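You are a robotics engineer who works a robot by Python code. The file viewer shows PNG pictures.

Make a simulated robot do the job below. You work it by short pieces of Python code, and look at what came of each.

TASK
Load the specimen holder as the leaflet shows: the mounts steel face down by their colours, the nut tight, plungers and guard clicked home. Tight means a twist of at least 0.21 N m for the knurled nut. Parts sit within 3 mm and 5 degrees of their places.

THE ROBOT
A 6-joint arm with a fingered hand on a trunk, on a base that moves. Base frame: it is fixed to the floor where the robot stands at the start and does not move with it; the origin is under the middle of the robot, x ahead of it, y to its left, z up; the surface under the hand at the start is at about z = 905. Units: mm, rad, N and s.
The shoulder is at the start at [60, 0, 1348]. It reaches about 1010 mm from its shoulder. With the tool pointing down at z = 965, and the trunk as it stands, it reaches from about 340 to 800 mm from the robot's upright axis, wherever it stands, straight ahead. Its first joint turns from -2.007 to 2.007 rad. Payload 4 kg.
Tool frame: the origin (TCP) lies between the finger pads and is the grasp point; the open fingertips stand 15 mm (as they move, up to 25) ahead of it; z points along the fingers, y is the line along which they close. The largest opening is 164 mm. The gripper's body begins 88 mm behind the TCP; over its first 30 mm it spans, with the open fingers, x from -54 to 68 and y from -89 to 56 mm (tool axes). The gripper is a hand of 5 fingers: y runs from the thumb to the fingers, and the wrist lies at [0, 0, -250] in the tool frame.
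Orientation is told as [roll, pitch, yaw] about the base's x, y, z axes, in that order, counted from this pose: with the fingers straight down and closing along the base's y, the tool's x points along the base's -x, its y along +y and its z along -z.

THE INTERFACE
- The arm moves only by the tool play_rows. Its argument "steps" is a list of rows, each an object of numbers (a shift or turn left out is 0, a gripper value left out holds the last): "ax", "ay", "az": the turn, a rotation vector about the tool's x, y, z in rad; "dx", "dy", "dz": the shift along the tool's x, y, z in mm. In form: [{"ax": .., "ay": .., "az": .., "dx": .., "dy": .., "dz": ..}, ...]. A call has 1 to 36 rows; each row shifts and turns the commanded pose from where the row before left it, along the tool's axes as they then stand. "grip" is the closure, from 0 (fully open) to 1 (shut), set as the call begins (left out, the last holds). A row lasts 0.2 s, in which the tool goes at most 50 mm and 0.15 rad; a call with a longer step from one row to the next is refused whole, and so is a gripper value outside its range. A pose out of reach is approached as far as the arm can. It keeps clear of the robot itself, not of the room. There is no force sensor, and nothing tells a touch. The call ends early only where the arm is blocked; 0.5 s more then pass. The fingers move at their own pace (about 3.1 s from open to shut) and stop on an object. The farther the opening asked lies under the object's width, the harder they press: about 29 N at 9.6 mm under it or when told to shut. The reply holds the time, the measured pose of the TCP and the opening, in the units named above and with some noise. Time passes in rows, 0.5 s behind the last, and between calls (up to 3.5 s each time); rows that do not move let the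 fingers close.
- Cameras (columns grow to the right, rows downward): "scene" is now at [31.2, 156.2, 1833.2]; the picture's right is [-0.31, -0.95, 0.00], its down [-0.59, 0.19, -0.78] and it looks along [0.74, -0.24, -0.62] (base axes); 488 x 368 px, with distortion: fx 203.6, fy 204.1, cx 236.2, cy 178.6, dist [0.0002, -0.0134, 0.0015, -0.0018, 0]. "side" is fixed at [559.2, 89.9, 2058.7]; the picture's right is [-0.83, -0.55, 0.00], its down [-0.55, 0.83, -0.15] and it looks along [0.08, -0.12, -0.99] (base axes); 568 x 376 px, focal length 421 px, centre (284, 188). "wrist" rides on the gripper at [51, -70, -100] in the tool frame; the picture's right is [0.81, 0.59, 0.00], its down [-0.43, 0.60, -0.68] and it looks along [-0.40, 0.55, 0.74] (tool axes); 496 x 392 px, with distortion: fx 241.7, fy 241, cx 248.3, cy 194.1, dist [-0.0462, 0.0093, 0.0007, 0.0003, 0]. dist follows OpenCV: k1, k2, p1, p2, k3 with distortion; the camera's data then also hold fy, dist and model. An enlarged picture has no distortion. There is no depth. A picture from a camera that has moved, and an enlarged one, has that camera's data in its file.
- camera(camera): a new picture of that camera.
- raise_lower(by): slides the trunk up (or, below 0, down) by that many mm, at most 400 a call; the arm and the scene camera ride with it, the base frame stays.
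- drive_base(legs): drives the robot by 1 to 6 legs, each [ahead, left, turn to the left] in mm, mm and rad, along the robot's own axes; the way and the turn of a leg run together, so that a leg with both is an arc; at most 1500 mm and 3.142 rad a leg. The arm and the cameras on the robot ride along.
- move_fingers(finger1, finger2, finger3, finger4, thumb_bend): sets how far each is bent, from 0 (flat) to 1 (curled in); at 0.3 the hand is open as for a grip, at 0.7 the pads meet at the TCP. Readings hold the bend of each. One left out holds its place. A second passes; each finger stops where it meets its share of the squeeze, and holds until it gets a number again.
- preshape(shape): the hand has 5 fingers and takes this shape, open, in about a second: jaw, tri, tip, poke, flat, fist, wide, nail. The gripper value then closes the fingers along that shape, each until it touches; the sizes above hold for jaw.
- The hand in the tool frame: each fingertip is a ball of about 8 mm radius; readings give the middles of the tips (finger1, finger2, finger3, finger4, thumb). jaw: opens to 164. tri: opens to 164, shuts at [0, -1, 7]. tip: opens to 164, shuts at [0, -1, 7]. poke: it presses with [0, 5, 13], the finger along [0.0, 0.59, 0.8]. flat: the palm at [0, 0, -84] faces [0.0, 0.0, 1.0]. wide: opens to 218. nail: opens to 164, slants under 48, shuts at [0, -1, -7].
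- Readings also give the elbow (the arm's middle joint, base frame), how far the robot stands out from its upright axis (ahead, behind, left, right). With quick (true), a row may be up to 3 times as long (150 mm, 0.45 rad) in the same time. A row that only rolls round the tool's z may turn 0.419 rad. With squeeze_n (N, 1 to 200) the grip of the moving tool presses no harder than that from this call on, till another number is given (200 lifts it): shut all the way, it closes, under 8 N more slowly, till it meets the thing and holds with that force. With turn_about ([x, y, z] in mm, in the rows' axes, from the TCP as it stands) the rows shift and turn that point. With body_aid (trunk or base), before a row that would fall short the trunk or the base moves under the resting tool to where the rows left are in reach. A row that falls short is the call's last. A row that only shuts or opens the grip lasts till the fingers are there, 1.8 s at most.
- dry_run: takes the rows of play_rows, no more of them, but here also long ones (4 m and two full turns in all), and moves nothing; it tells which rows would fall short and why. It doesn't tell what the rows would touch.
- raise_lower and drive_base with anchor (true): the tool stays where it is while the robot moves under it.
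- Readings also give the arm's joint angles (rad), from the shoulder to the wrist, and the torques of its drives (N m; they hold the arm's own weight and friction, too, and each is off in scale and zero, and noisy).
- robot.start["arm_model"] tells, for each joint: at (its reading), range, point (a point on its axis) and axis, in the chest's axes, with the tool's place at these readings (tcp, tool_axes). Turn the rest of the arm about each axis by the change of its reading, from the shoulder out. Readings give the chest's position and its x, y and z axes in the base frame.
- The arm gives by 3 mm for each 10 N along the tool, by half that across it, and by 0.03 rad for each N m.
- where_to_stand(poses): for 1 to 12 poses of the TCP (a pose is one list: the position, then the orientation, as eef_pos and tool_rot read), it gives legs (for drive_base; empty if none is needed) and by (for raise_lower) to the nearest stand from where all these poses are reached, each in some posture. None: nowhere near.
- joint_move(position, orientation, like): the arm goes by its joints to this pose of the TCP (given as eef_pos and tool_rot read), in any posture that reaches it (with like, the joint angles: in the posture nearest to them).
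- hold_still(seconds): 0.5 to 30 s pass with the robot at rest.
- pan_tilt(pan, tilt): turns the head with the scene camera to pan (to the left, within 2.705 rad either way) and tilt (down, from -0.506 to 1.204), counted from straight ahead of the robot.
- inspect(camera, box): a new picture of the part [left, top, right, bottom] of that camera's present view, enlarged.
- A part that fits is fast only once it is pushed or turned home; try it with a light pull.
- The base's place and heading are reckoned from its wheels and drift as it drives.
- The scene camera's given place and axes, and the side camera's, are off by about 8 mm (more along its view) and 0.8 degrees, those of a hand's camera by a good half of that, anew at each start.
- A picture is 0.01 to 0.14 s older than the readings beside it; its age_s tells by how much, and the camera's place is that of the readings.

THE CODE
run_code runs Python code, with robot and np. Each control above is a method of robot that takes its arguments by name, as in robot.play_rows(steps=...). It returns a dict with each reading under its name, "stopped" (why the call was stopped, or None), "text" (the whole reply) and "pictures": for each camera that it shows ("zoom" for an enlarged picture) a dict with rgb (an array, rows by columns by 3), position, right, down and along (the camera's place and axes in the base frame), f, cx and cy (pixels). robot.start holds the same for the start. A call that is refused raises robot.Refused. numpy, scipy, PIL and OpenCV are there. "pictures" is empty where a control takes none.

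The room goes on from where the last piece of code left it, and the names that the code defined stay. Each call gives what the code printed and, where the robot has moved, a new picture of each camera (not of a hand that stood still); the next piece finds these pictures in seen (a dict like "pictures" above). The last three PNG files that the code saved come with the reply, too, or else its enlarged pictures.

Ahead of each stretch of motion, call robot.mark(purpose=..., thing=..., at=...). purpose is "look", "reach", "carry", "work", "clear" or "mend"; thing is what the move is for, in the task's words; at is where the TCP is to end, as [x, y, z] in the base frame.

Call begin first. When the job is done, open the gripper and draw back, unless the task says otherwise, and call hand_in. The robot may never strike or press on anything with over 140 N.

Request:
begin()

```text
The code runs in /workdir/runs/start0.
time_s: 0.0
eef_pos: [416.1, -274.6, 1184.1]
tool_rot: [-0.001, 0.004, -0.001]
grip_width: 163.8
shape: jaw
bend: [0.3, 0.3, 0.3, 0.3, 0.3]
fingertips: [[85.2, -27.9, 7.6], [53.1, 72.4, 7.1], [-53.0, 73.3, 6.6], [-85.1, -27.7, 6.8], [-0.1, -90.0, 7.4]]
joint angles: [0.658, 0.251, 0.0, 2.068, 0.0, 0.824, -2.229]
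joint torques: [-0.73, -15.78, 0.69, -6.84, -0.15, -0.06, 0.09]
elbow: [157.8, -75.3, 1679.2]
trunk travel left (down, up): [-876.0, 114.0]
robot x, y, heading: [1.0, -1.6, -0.004]
stands out: [512.0, 308.0, 308.0, 373.0]
chest position: [0.8, 0.8, 1347.5]
chest axes: [[1.0, 0.0, -0.0009], [0.0, 1.0, 0.0001], [0.0009, -0.0001, 1.0]]
head pan, tilt: [-0.314, 0.67]
at 0 s; pictures: scene, wrist, side
```

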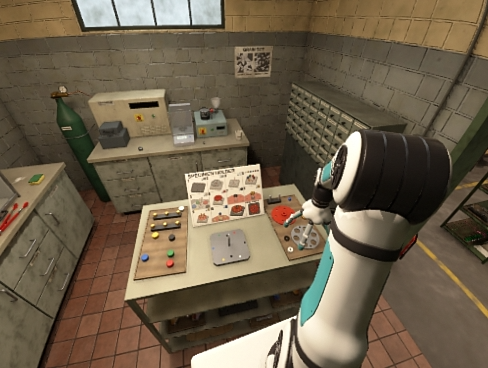

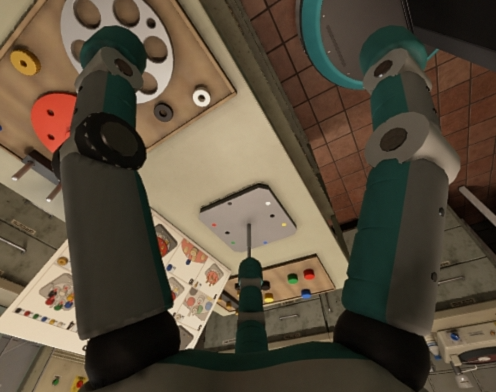

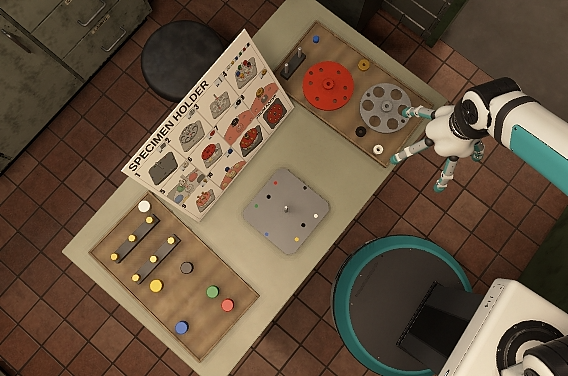

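```python
from PIL import Image
import cv2, os
def sv(p,name,scale=1):
    im=Image.fromarray(p['rgb'] if isinstance(p,dict) else p)
    if scale!=1: im=im.resize((int(im.width*scale),int(im.height*scale)),Image.LANCZOS)
    im.save(name)
r=robot.inspect(camera='scene',box=[180,158,270,230]); z1=r['pictures']['zoom']; print(r['text']); print(z1['rgb'].shape)
sv(z1,'a.png')
r=robot.inspect(camera='side',box=[115,20,305,230]); z2=r['pictures']['zoom']; print(z2['rgb'].shape)
sv(z2,'b.png')
print(robot.start.keys()); print(robot.start['arm_model'])
```

```text
5.19 times; it has an f, cx and cy of its own
(372, 488, 3)
(376, 568, 3)
dict_keys(['stopped', 'text', 'time_s', 'eef_pos', 'tool_rot', 'grip_width', 'shape', 'bend', 'fingertips', 'joint angles', 'joint torques', 'elbow', 'trunk travel left (down, up)', 'robot x, y, heading', 'stands out', 'chest position', 'chest axes', 'head pan, tilt', 'pictures', 'arm_model'])
{'at': [0.65816, 0.25045, 0.0, 2.06752, -0.00017, 0.8238, -2.22879], 'range': [[-1.95477, 1.95477], [-0.31416, 2.70526], [0.0, 0.0], [0.03491, 2.56563], [-2.86234, 2.86234], [-1.41372, 1.41372], [-3.00197, 3.00197]], 'point': [[58.9, 0.1, -99.6], [58.8, 0.1, 0.4], [79.5, -15.9, 102.9], [157.6, -76.4, 332.6], [253.6, -150.7, 273.3], [413.3, -274.0, 86.7], [413.4, -274.0, 16.7]], 'axis': [[0.0009, -0.0001, -1.0], [0.6117, 0.7911, 0.0005], [0.0, 0.0, 0.0], [0.6117, 0.7911, 0.0005], [0.5809, -0.4488, -0.679], [0.6116, 0.7911, 0.0004], [0.0007, -0.0001, -1.0]], 'slides': [False, False, False, False, False, False, False], 'tcp': [413.5, -274.1, -163.3], 'tool_axes': [[-1.0, 0.0001, -0.0007], [0.0001, 1.0, -0.0001], [0.0007, -0.0001, -1.0]]}
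at 0 s; pictures: a.png, b.png
```

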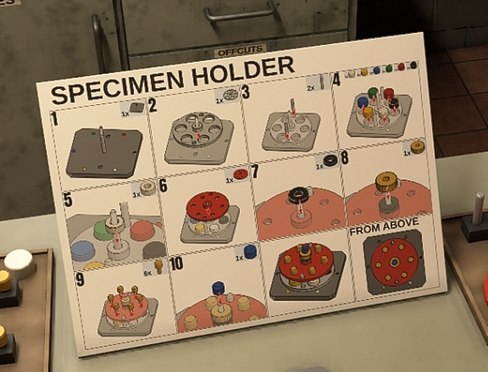

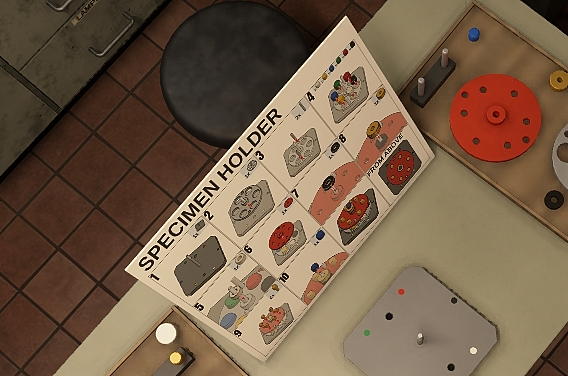

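```python
def zoom(cam,box):
    return robot.inspect(camera=cam,box=[int(b) for b in box])['pictures']['zoom']
def mosaic(cam,x0,y0,x1,y1,S=6):
    base=robot.camera(camera=cam)['pictures'][cam]
    H,W=base['rgb'].shape[:2]
    return base
b=robot.camera(camera='side')['pictures']['side']
print({k:v for k,v in b.items() if k!='rgb'})
z=zoom('side',[150,120,244,182]); print({k:v for k,v in z.items() if k!='rgb'})
sv(z,'a.png',2)
z=zoom('side',[190,70,284,132]); print({k:v for k,v in z.items() if k!='rgb'})
sv(z,'b.png',2)
z=zoom('scene',[186,160,266,220]); print({k:v for k,v in z.items() if k!='rgb'})
sv(z,'c.png',3)
```

```text
{'position': array([ 559.2,   89.9, 2058.7]), 'right': array([-0.8342, -0.5514,  0.    ]), 'down': array([-0.5455,  0.8253, -0.1462]), 'along': array([ 0.0806, -0.122 , -0.9893]), 'f': 420.8, 'cx': 284.0, 'cy': 188.0, 'age_s': 0.126}
{'position': array([ 559.2,   89.9, 2058.7]), 'right': array([-0.8342, -0.5514,  0.    ]), 'down': array([-0.5455,  0.8253, -0.1462]), 'along': array([ 0.0806, -0.122 , -0.9893]), 'f': 2542.5, 'cx': 809.7, 'cy': 411.6, 'age_s': 0.126}
{'position': array([ 559.2,   89.9, 2058.7]), 'right': array([-0.8342, -0.5514,  0.    ]), 'down': array([-0.5455,  0.8253, -0.1462]), 'along': array([ 0.0806, -0.122 , -0.9893]), 'f': 2542.5, 'cx': 568.0, 'cy': 713.7, 'age_s': 0.126}
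{'position': array([  31.2,  156.2, 1833.2]), 'right': array([-3.094e-01, -9.509e-01,  2.000e-04]), 'down': array([-0.5915,  0.1923, -0.7831]), 'along': array([ 0.7446, -0.2424, -0.6219]), 'f': 1243.3, 'cx': 305.9, 'cy': 116.7, 'age_s': 0.119}
at 0 s; pictures: a.png, b.png, c.png
```

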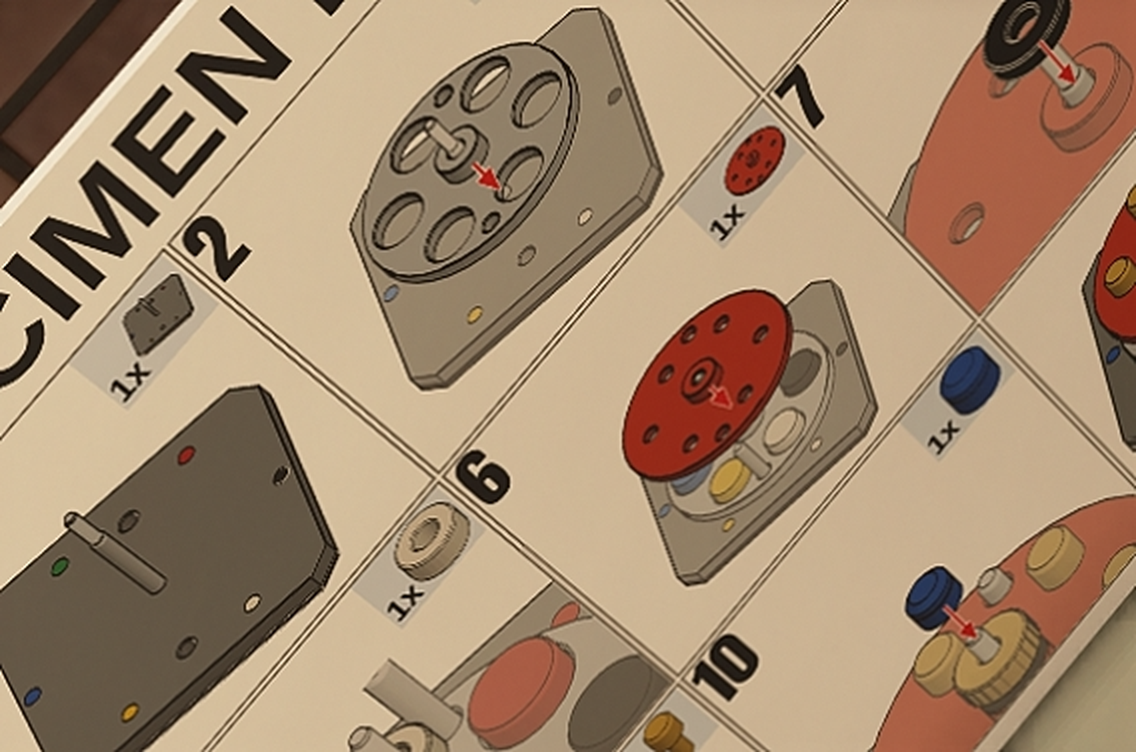

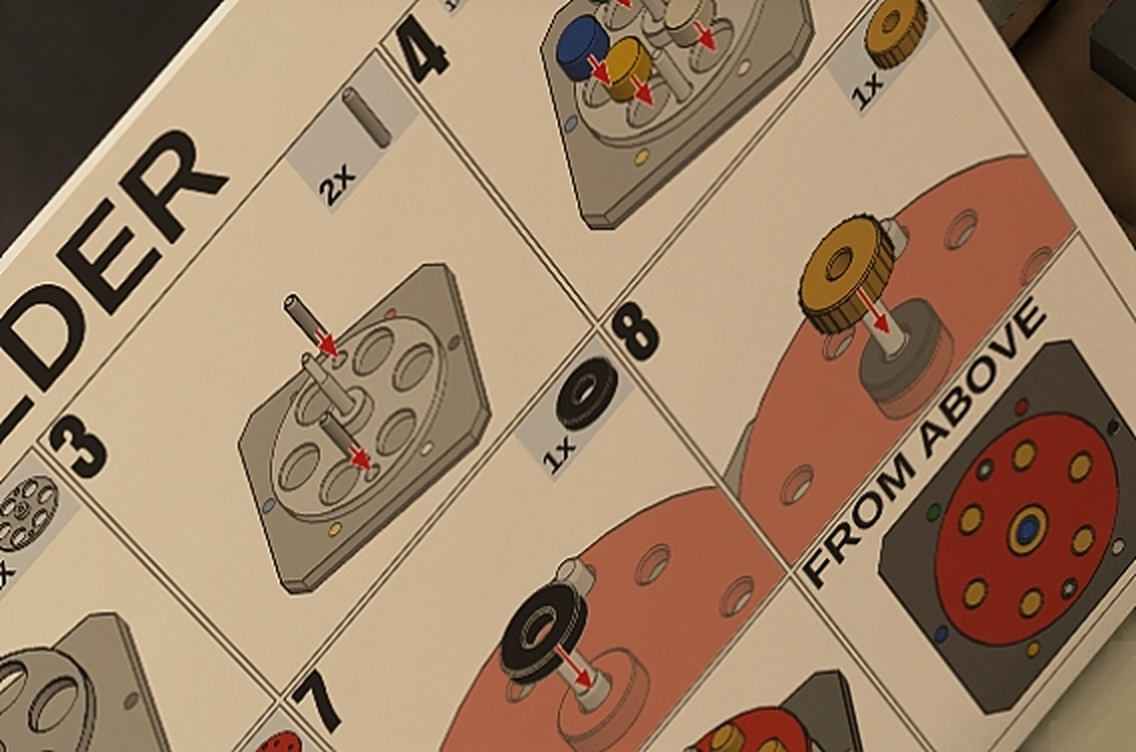

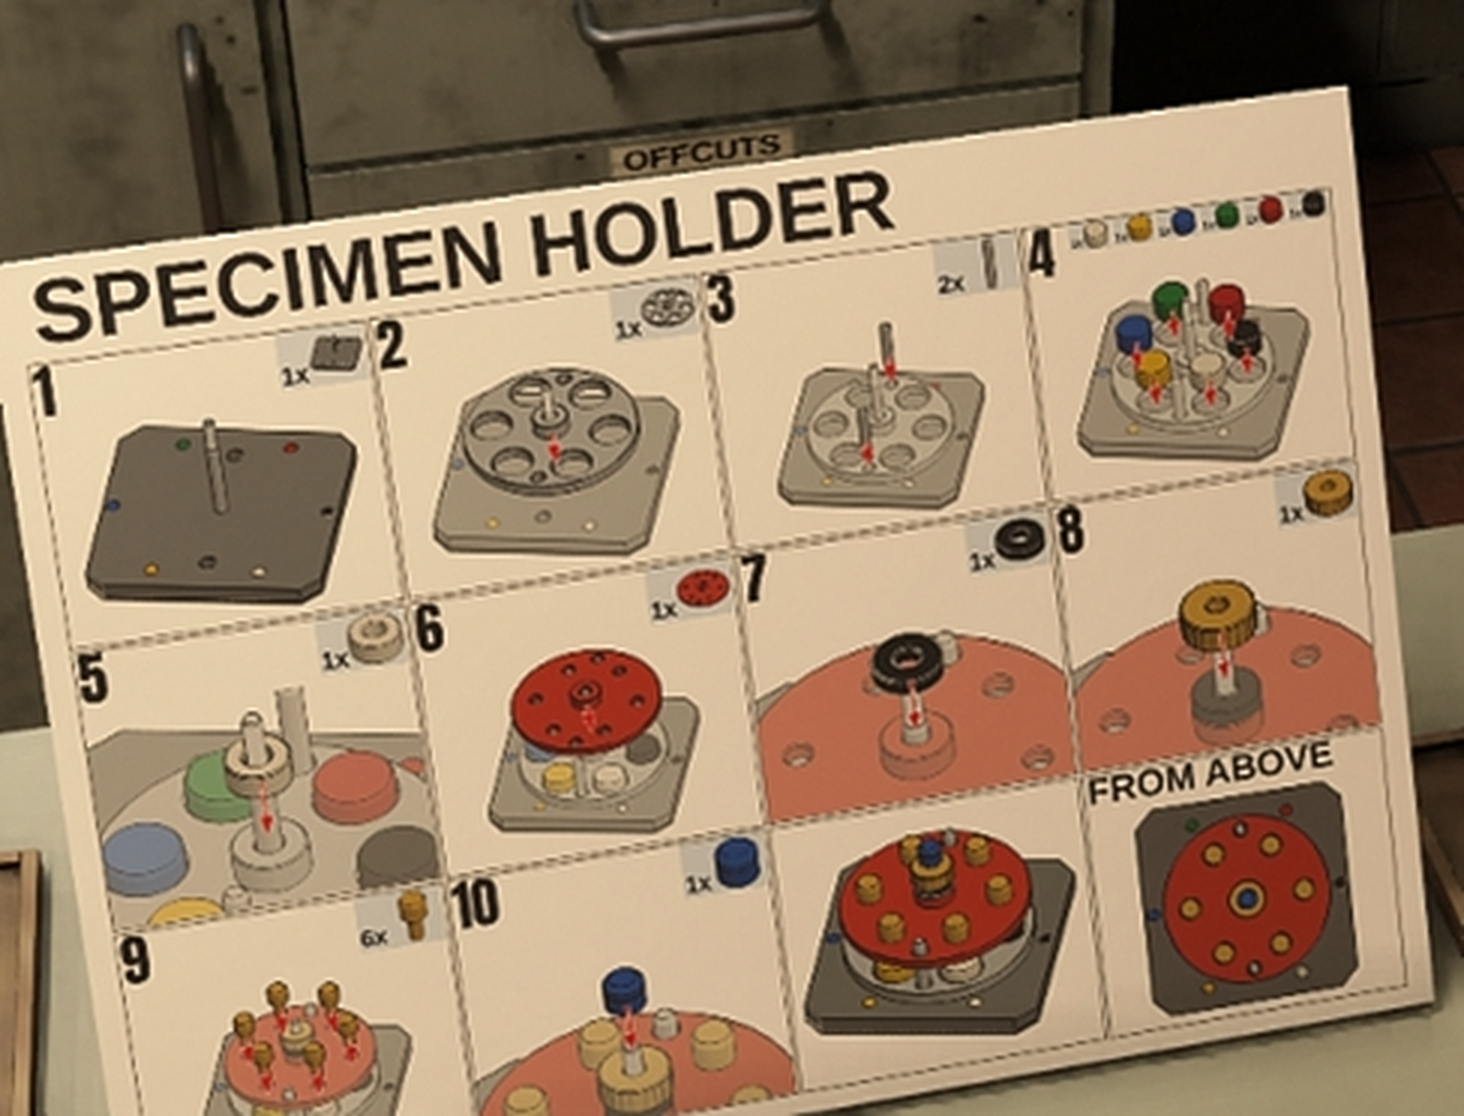

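```python
def K(p): return np.array([[p['f'],0,p['cx']],[0,p.get('fy',p['f']),p['cy']],[0,0,1.]])
def Rm(p): return np.array([p['right'],p['down'],p['along']],float)
def mosaic(cam,box,S=6):
    base=robot.camera(camera=cam)['pictures'][cam]
    H,W=base['rgb'].shape[:2]
    x0,y0,x1,y1=box
    tw,th=int(W/S),int(H/S)
    f=base['f']*S
    out=dict(position=base['position'],right=base['right'],down=base['down'],along=base['along'],f=f,cx=(base['cx']-x0)*S,cy=(base['cy']-y0)*S)
    img=np.zeros(((y1-y0)*S,(x1-x0)*S,3),np.float32); wt=np.zeros(img.shape[:2],np.float32)
    nx=max(1,int(np.ceil((x1-x0-8)/(tw-8)))); ny=max(1,int(np.ceil((y1-y0-8)/(th-8))))
    for xs in np.linspace(x0,max(x0,x1-tw),nx):
        for ys in np.linspace(y0,max(y0,y1-th),ny):
            xs_=int(min(max(xs,0),W-tw)); ys_=int(min(max(ys,0),H-th))
            z=zoom(cam,[xs_,ys_,xs_+tw,ys_+th])
            Hm=K(out)@Rm(out)@np.linalg.inv(Rm(z))@np.linalg.inv(K(z))
            h,w=z['rgb'].shape[:2]
            m=np.minimum.outer(np.minimum(np.arange(h),np.arange(h)[::-1]),np.minimum(np.arange(w),np.arange(w)[::-1])).astype(np.float32); m=np.clip(m,0,30)+0.01
            a=cv2.warpPerspective(z['rgb'].astype(np.float32),Hm,img.shape[1::-1],flags=cv2.INTER_CUBIC,borderMode=cv2.BORDER_REPLICATE)
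            mm=cv2.warpPerspective(m,Hm,img.shape[1::-1])
            img+=a*mm[...,None]; wt+=mm
    out['rgb']=np.clip(img/np.maximum(wt,1e-6)[...,None],0,255).astype(np.uint8)
    return out
import time
t=time.time()
M0=mosaic('side',[60,10,450,370]); print(time.time()-t, M0['rgb'].shape)
def crop(p,box,name,scale=1):
    x0,y0,x1,y1=[int(b) for b in box]; sv(p['rgb'][y0:y1,x0:x1],name,scale)
crop(M0,[1250,0,2340,1000],'a.png',1.3)
crop(M0,[130,1050,1250,2160],'b.png',1.3)
crop(M0,[1020,900,1700,1520],'c.png',2)
```

```text
53.31536555290222 (2160, 2340, 3)
at 0 s; pictures: a.png, b.png, c.png
```

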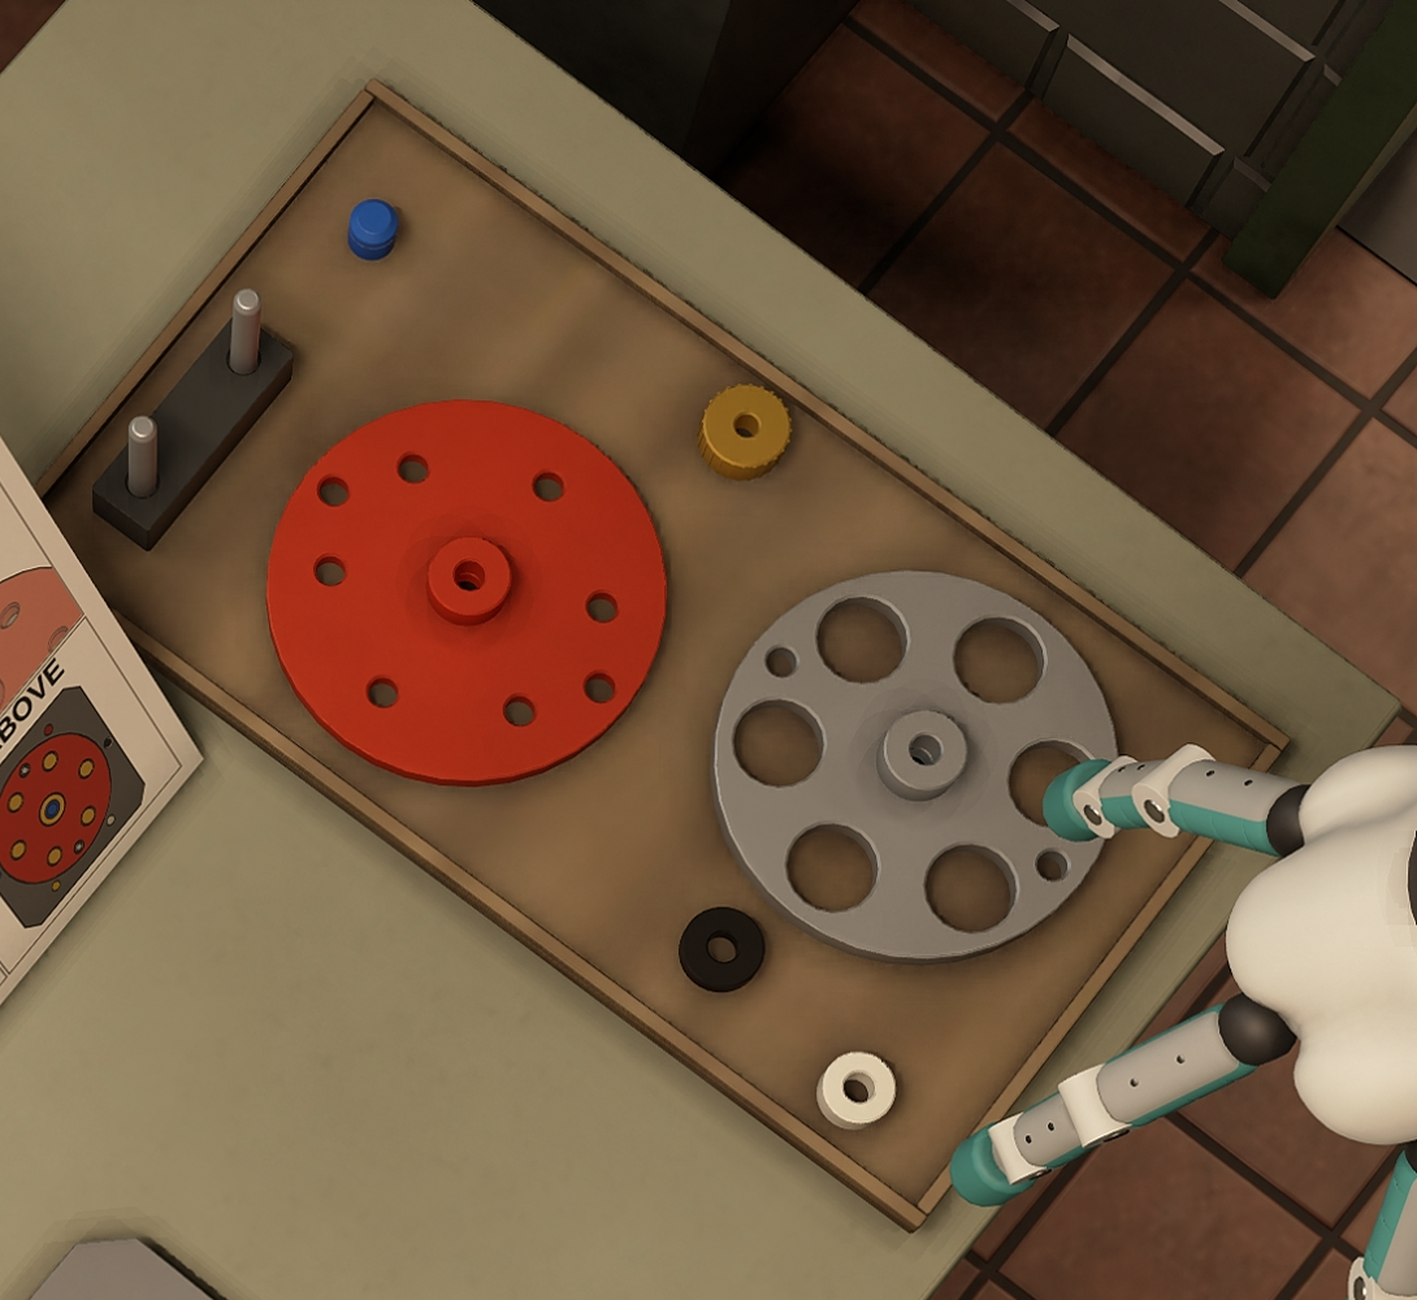

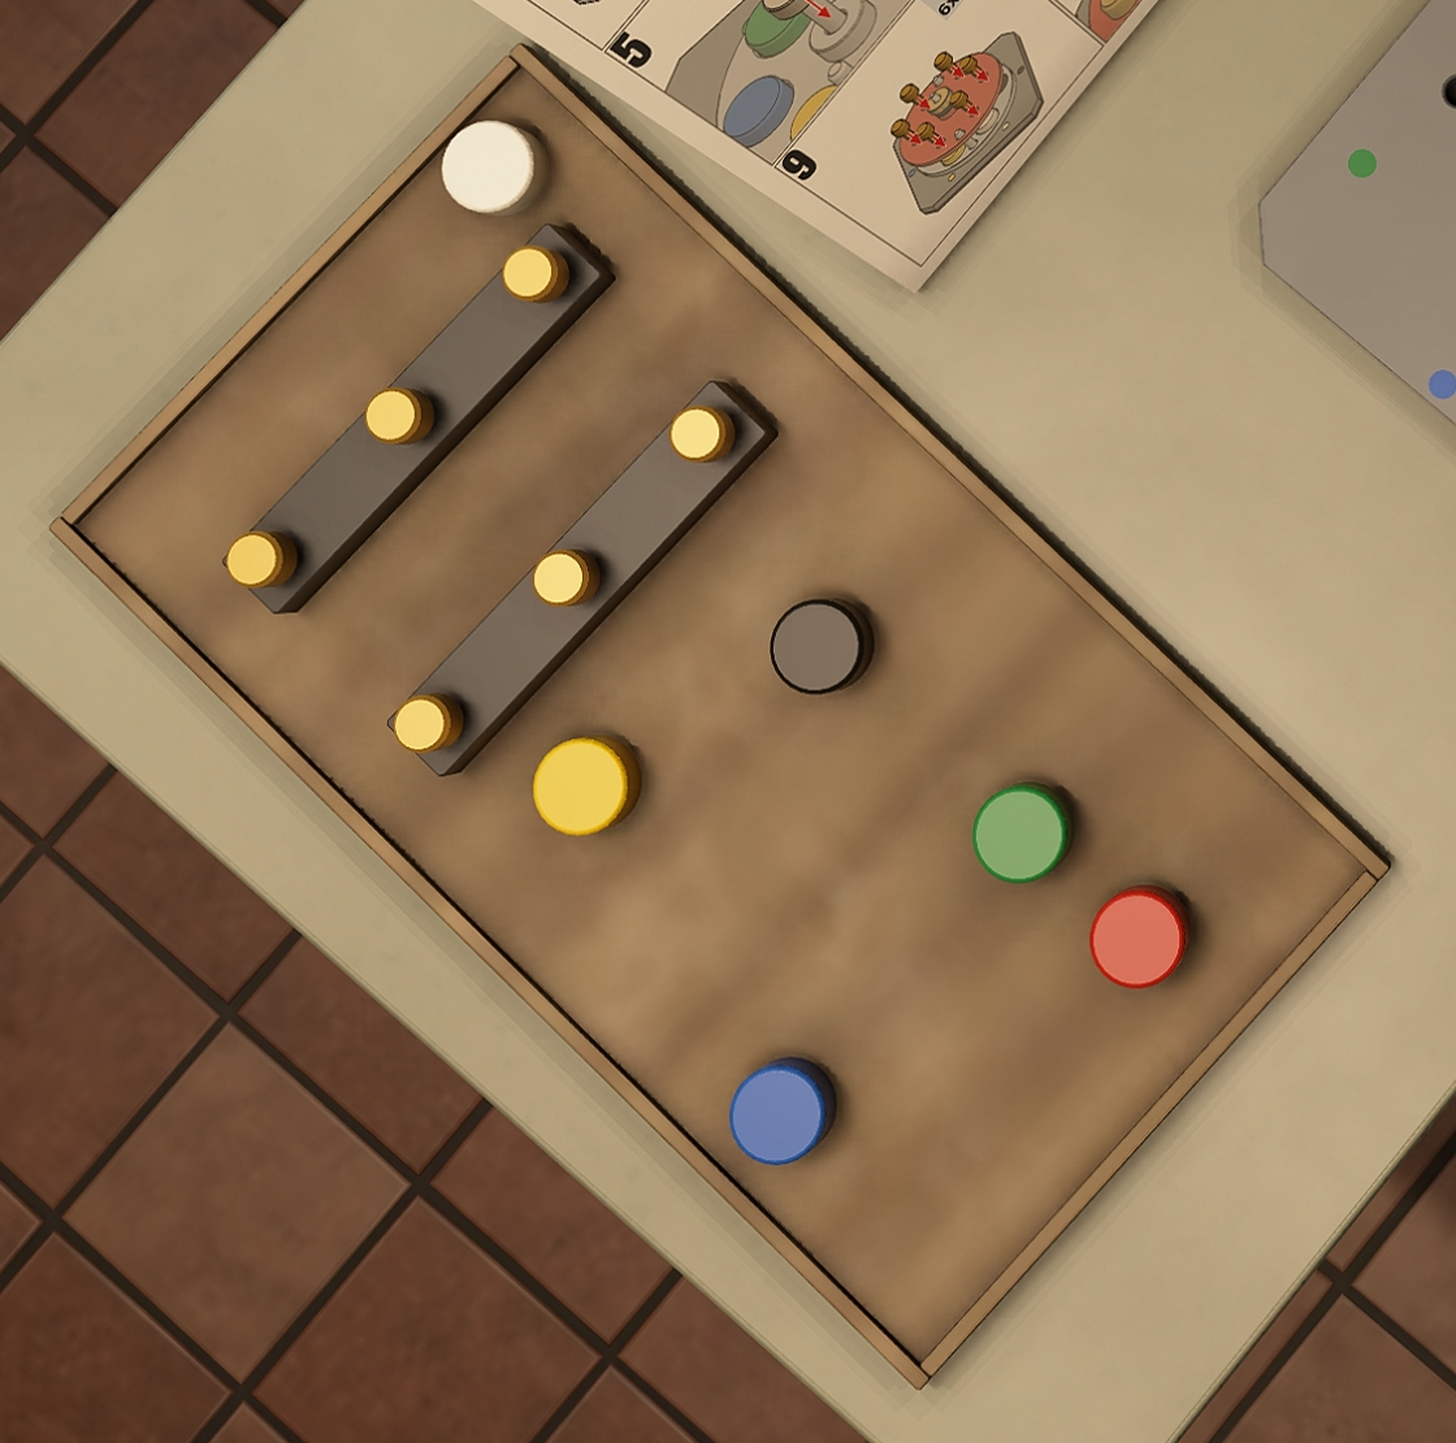

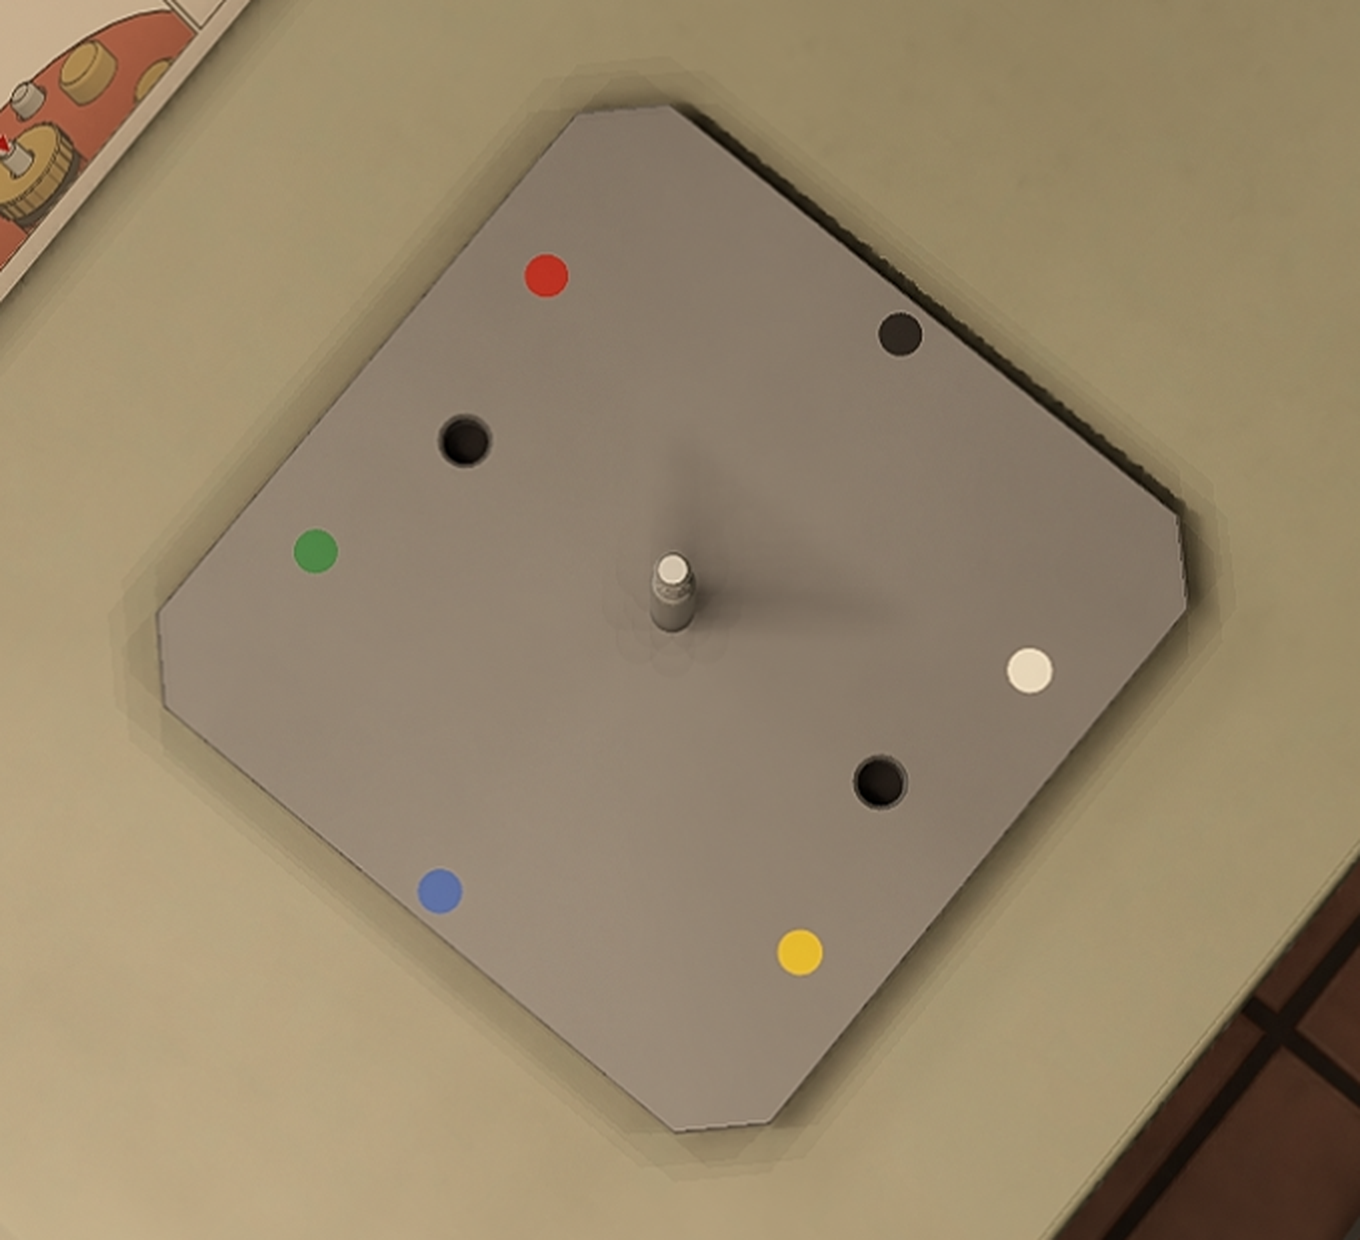

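```python
src=np.float32([[(123-60)*6,(170-10)*6],[(245-60)*6,(28-10)*6],[(294-60)*6,(108-10)*6],[(199-60)*6,(222-10)*6]])
dst=np.float32([[0,0],[1900,0],[1900,1400],[0,1400]])
L=cv2.warpPerspective(M0['rgb'],cv2.getPerspectiveTransform(src,dst),(1900,1400),flags=cv2.INTER_CUBIC)
sv(L,'a.png')
S0=mosaic('scene',[125,185,335,290])
crop(S0,[0,0,630,630],'b.png',2)
crop(S0,[450,0,1260,630],'c.png',2)
```

```text
at 0 s; pictures: a.png, b.png, c.png
```

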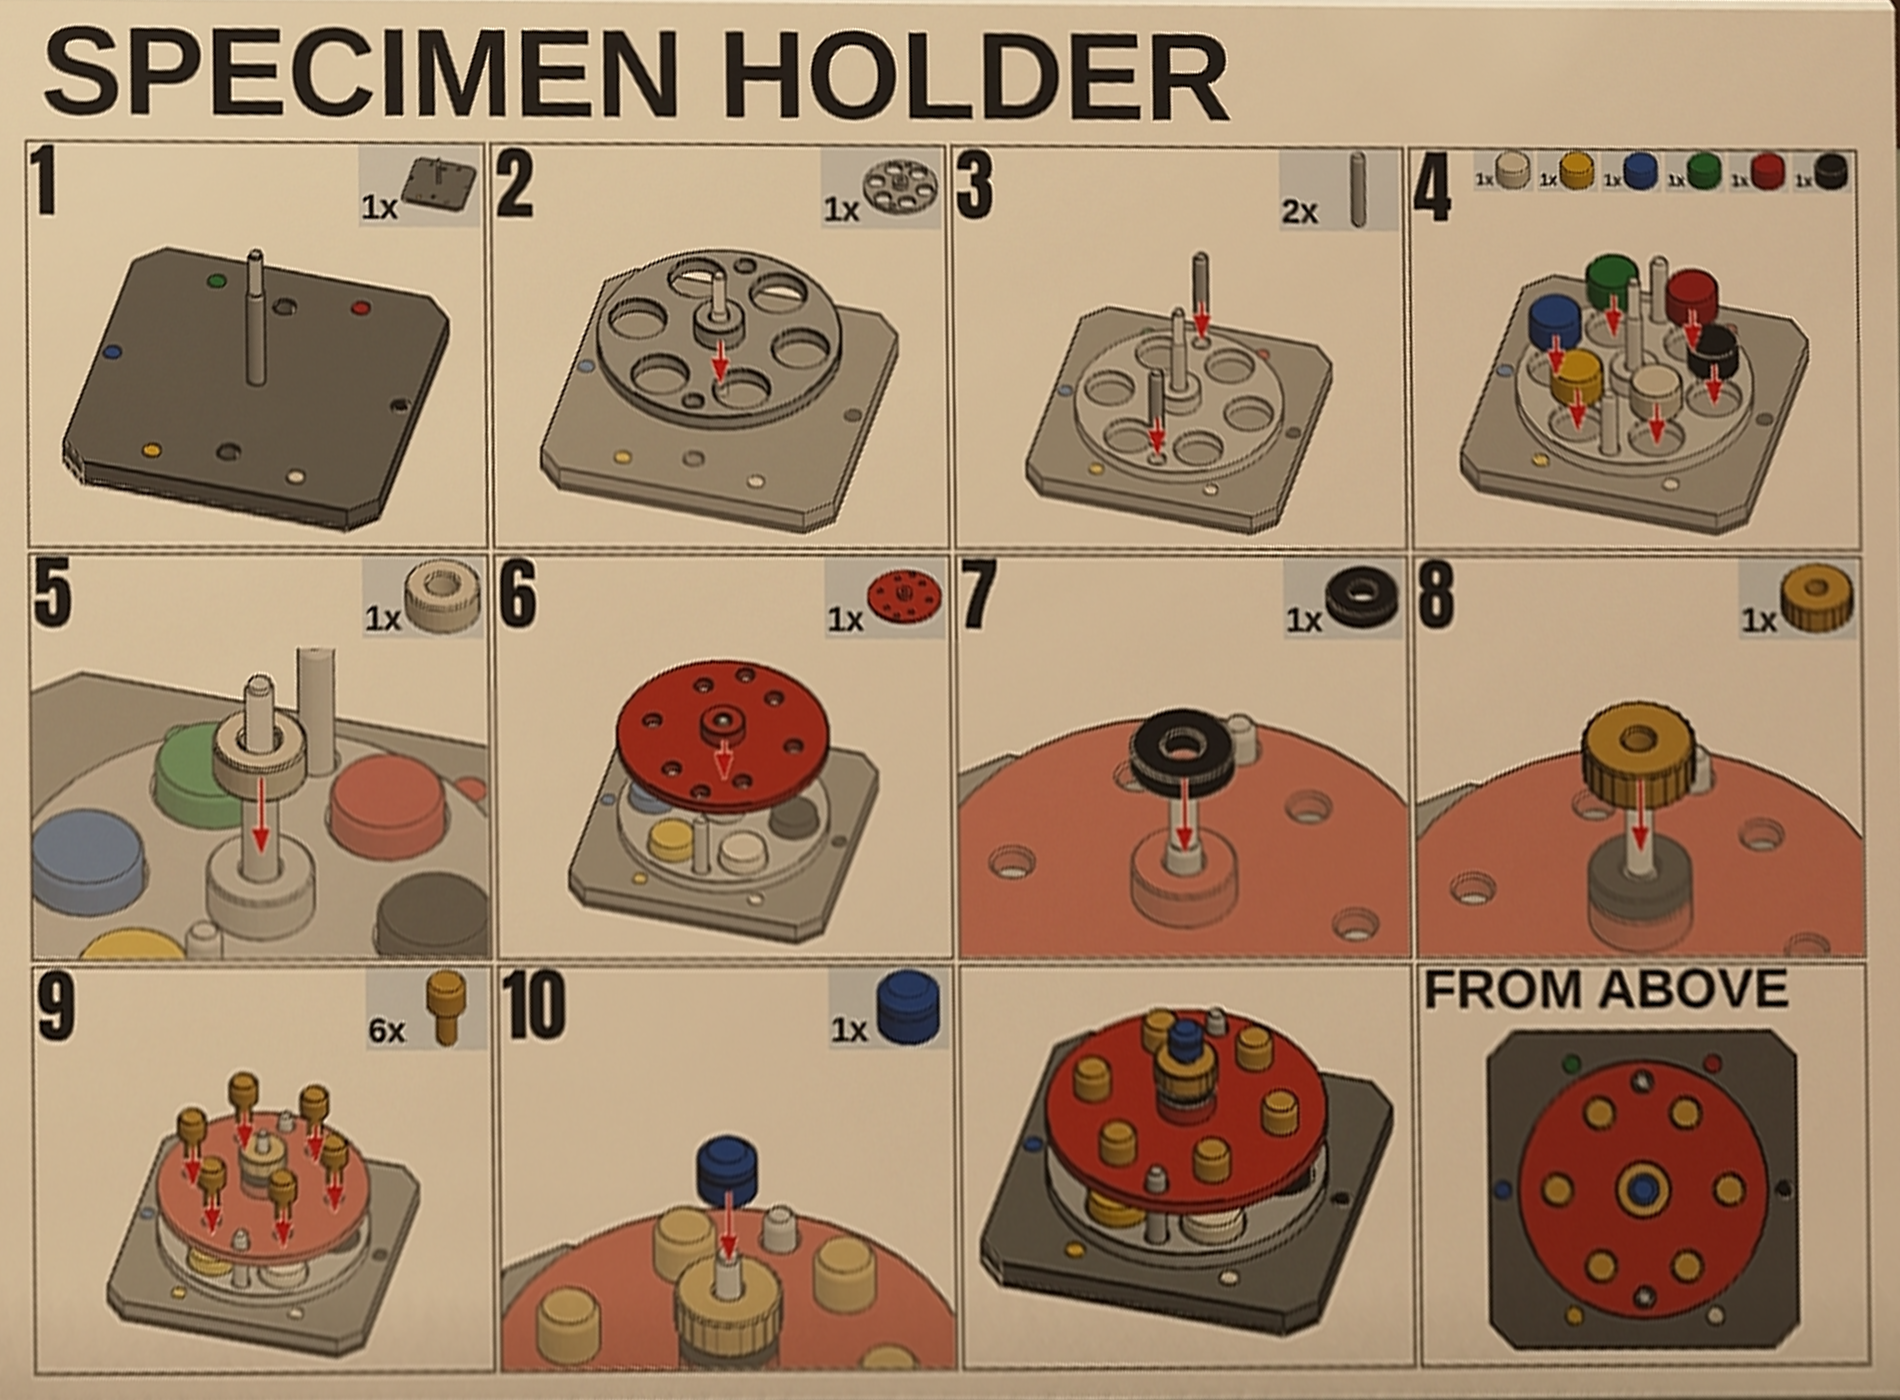

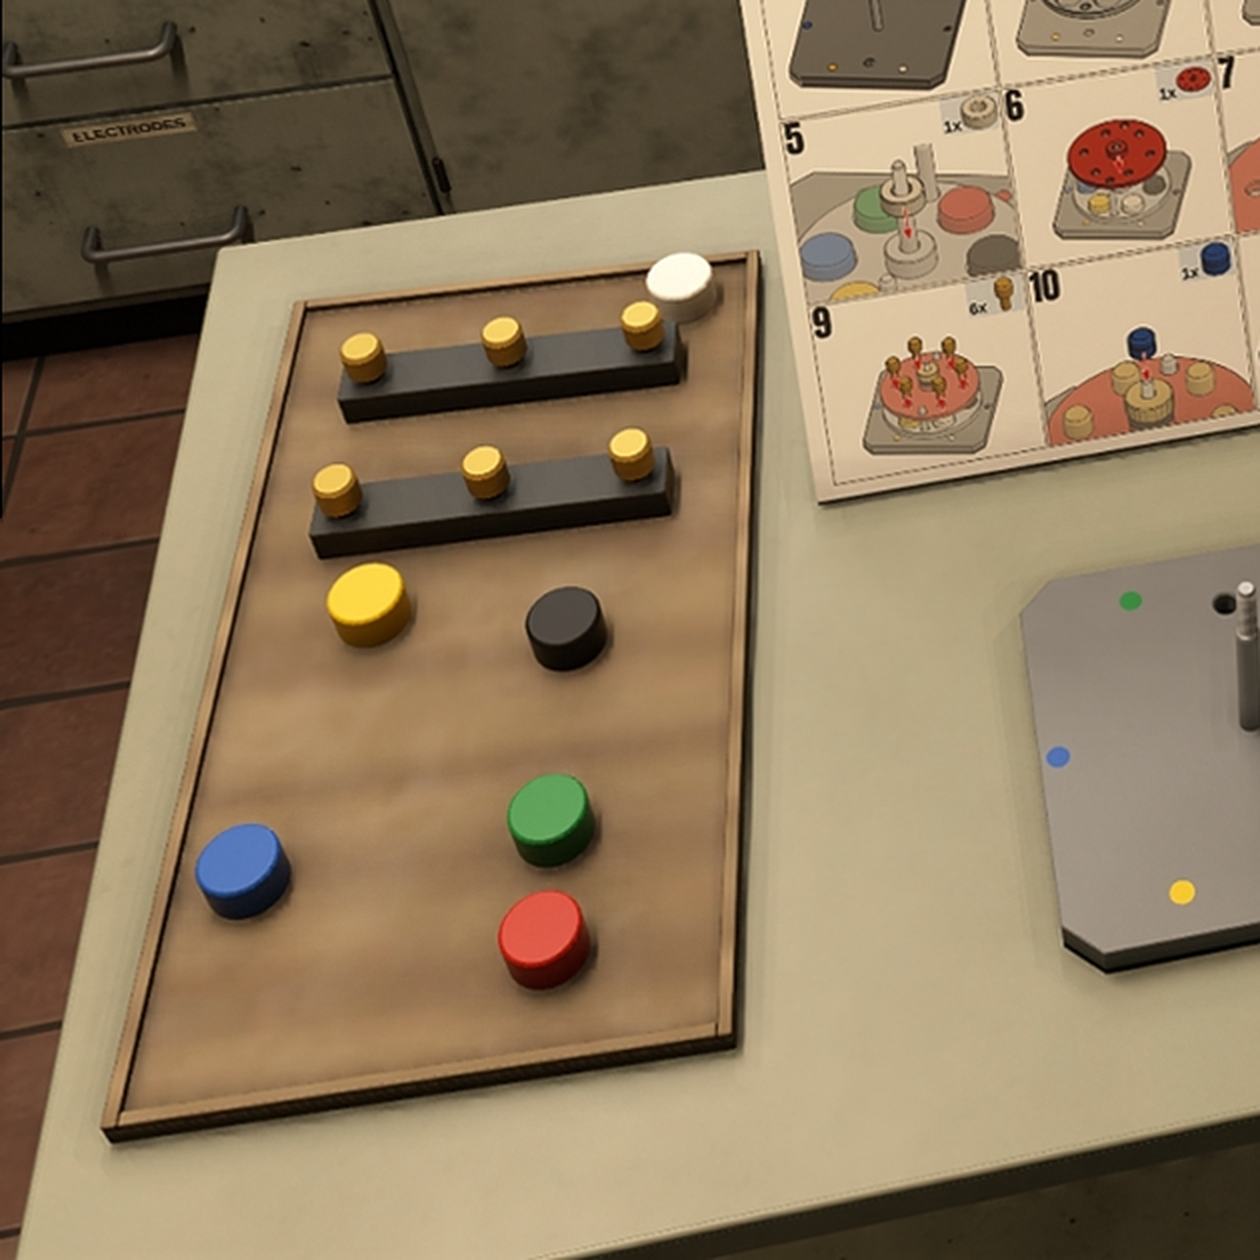

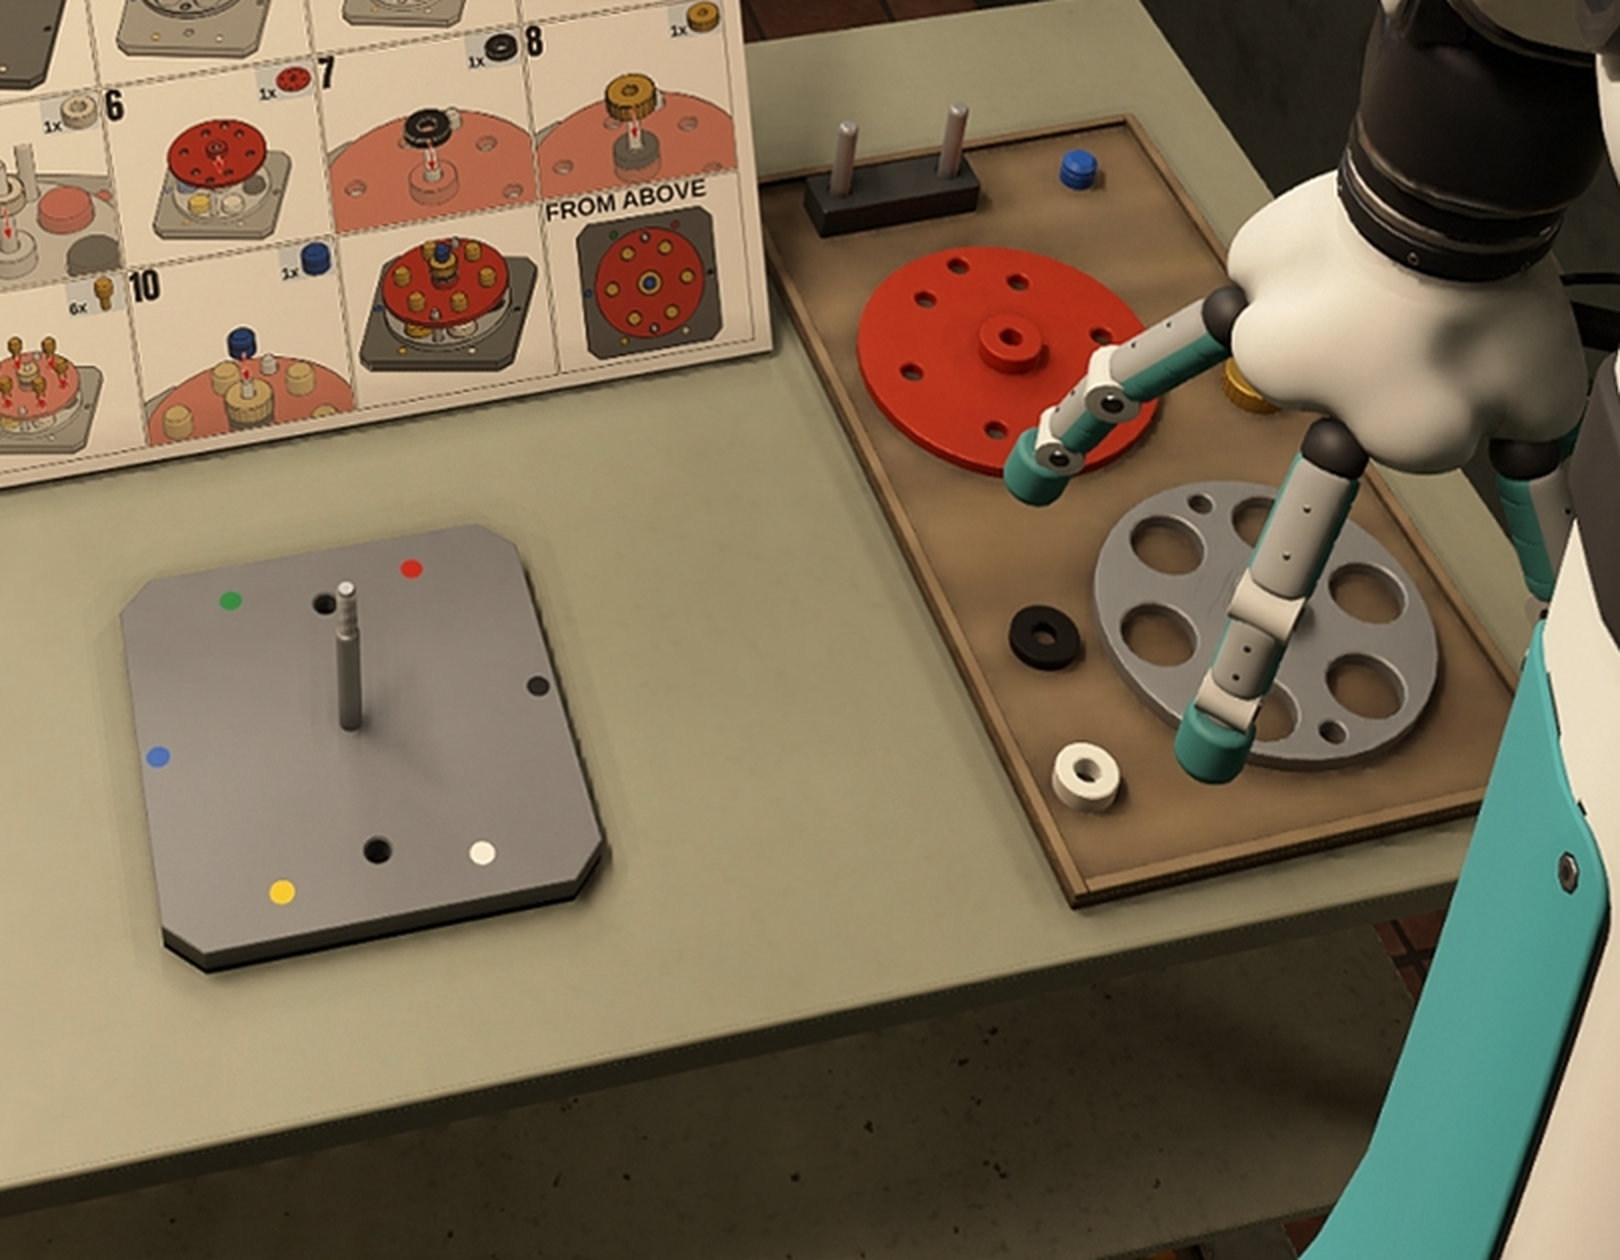

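```python
W0=mosaic('wrist',[0,0,360,320],S=4)
print({k:v for k,v in W0.items() if k!='rgb'})
sv(W0,'a.png')
import pickle
pickle.dump(dict(M0=M0,S0=S0,W0=W0),open('m0.pkl','wb'))
print(robot.start['text'])
print({k:v for k,v in robot.start['pictures']['wrist'].items() if k!='rgb'})
print({k:v for k,v in robot.start['pictures']['scene'].items() if k!='rgb'})
```

```text
{'position': array([ 364.8, -345.6, 1284.7]), 'right': array([-0.8079,  0.5894,  0.001 ]), 'down': array([0.4346, 0.5944, 0.6766]), 'along': array([ 0.3982,  0.547 , -0.7364]), 'f': 966.8, 'cx': 993.2, 'cy': 776.4}
time_s: 0.0
eef_pos: [416.1, -274.6, 1184.1]
tool_rot: [-0.001, 0.004, -0.001]
grip_width: 163.8
shape: jaw
bend: [0.3, 0.3, 0.3, 0.3, 0.3]
fingertips: [[85.2, -27.9, 7.6], [53.1, 72.4, 7.1], [-53.0, 73.3, 6.6], [-85.1, -27.7, 6.8], [-0.1, -90.0, 7.4]]
joint angles: [0.658, 0.251, 0.0, 2.068, 0.0, 0.824, -2.229]
joint torques: [-0.73, -15.78, 0.69, -6.84, -0.15, -0.06, 0.09]
elbow: [157.8, -75.3, 1679.2]
trunk travel left (down, up): [-876.0, 114.0]
robot x, y, heading: [1.0, -1.6, -0.004]
stands out: [512.0, 308.0, 308.0, 373.0]
chest position: [0.8, 0.8, 1347.5]
chest axes: [[1.0, 0.0, -0.0009], [0.0, 1.0, 0.0001], [0.0009, -0.0001, 1.0]]
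head pan, tilt: [-0.314, 0.67]
{'position': array([ 364.8, -345.6, 1284.7]), 'right': array([-0.8079,  0.5894,  0.001 ]), 'down': array([0.4346, 0.5944, 0.6766]), 'along': array([ 0.3982,  0.547 , -0.7364]), 'f': 241.7, 'cx': 248.3, 'cy': 194.1, 'fy': 241.0, 'dist': array([-0.0462,  0.0093,  0.0007,  0.0003,  0.    ]), 'model': 'radial', 'age_s': 0.094}
{'position': array([  31.2,  156.2, 1833.2]), 'right': array([-3.094e-01, -9.509e-01,  2.000e-04]), 'down': array([-0.5915,  0.1923, -0.7831]), 'along': array([ 0.7446, -0.2424, -0.6219]), 'f': 203.6, 'cx': 236.2, 'cy': 178.6, 'fy': 204.1, 'dist': array([ 0.0002, -0.0134,  0.0015, -0.0018,  0.    ]), 'model': 'radial', 'age_s': 0.119}
at 0 s; pictures: a.png
```

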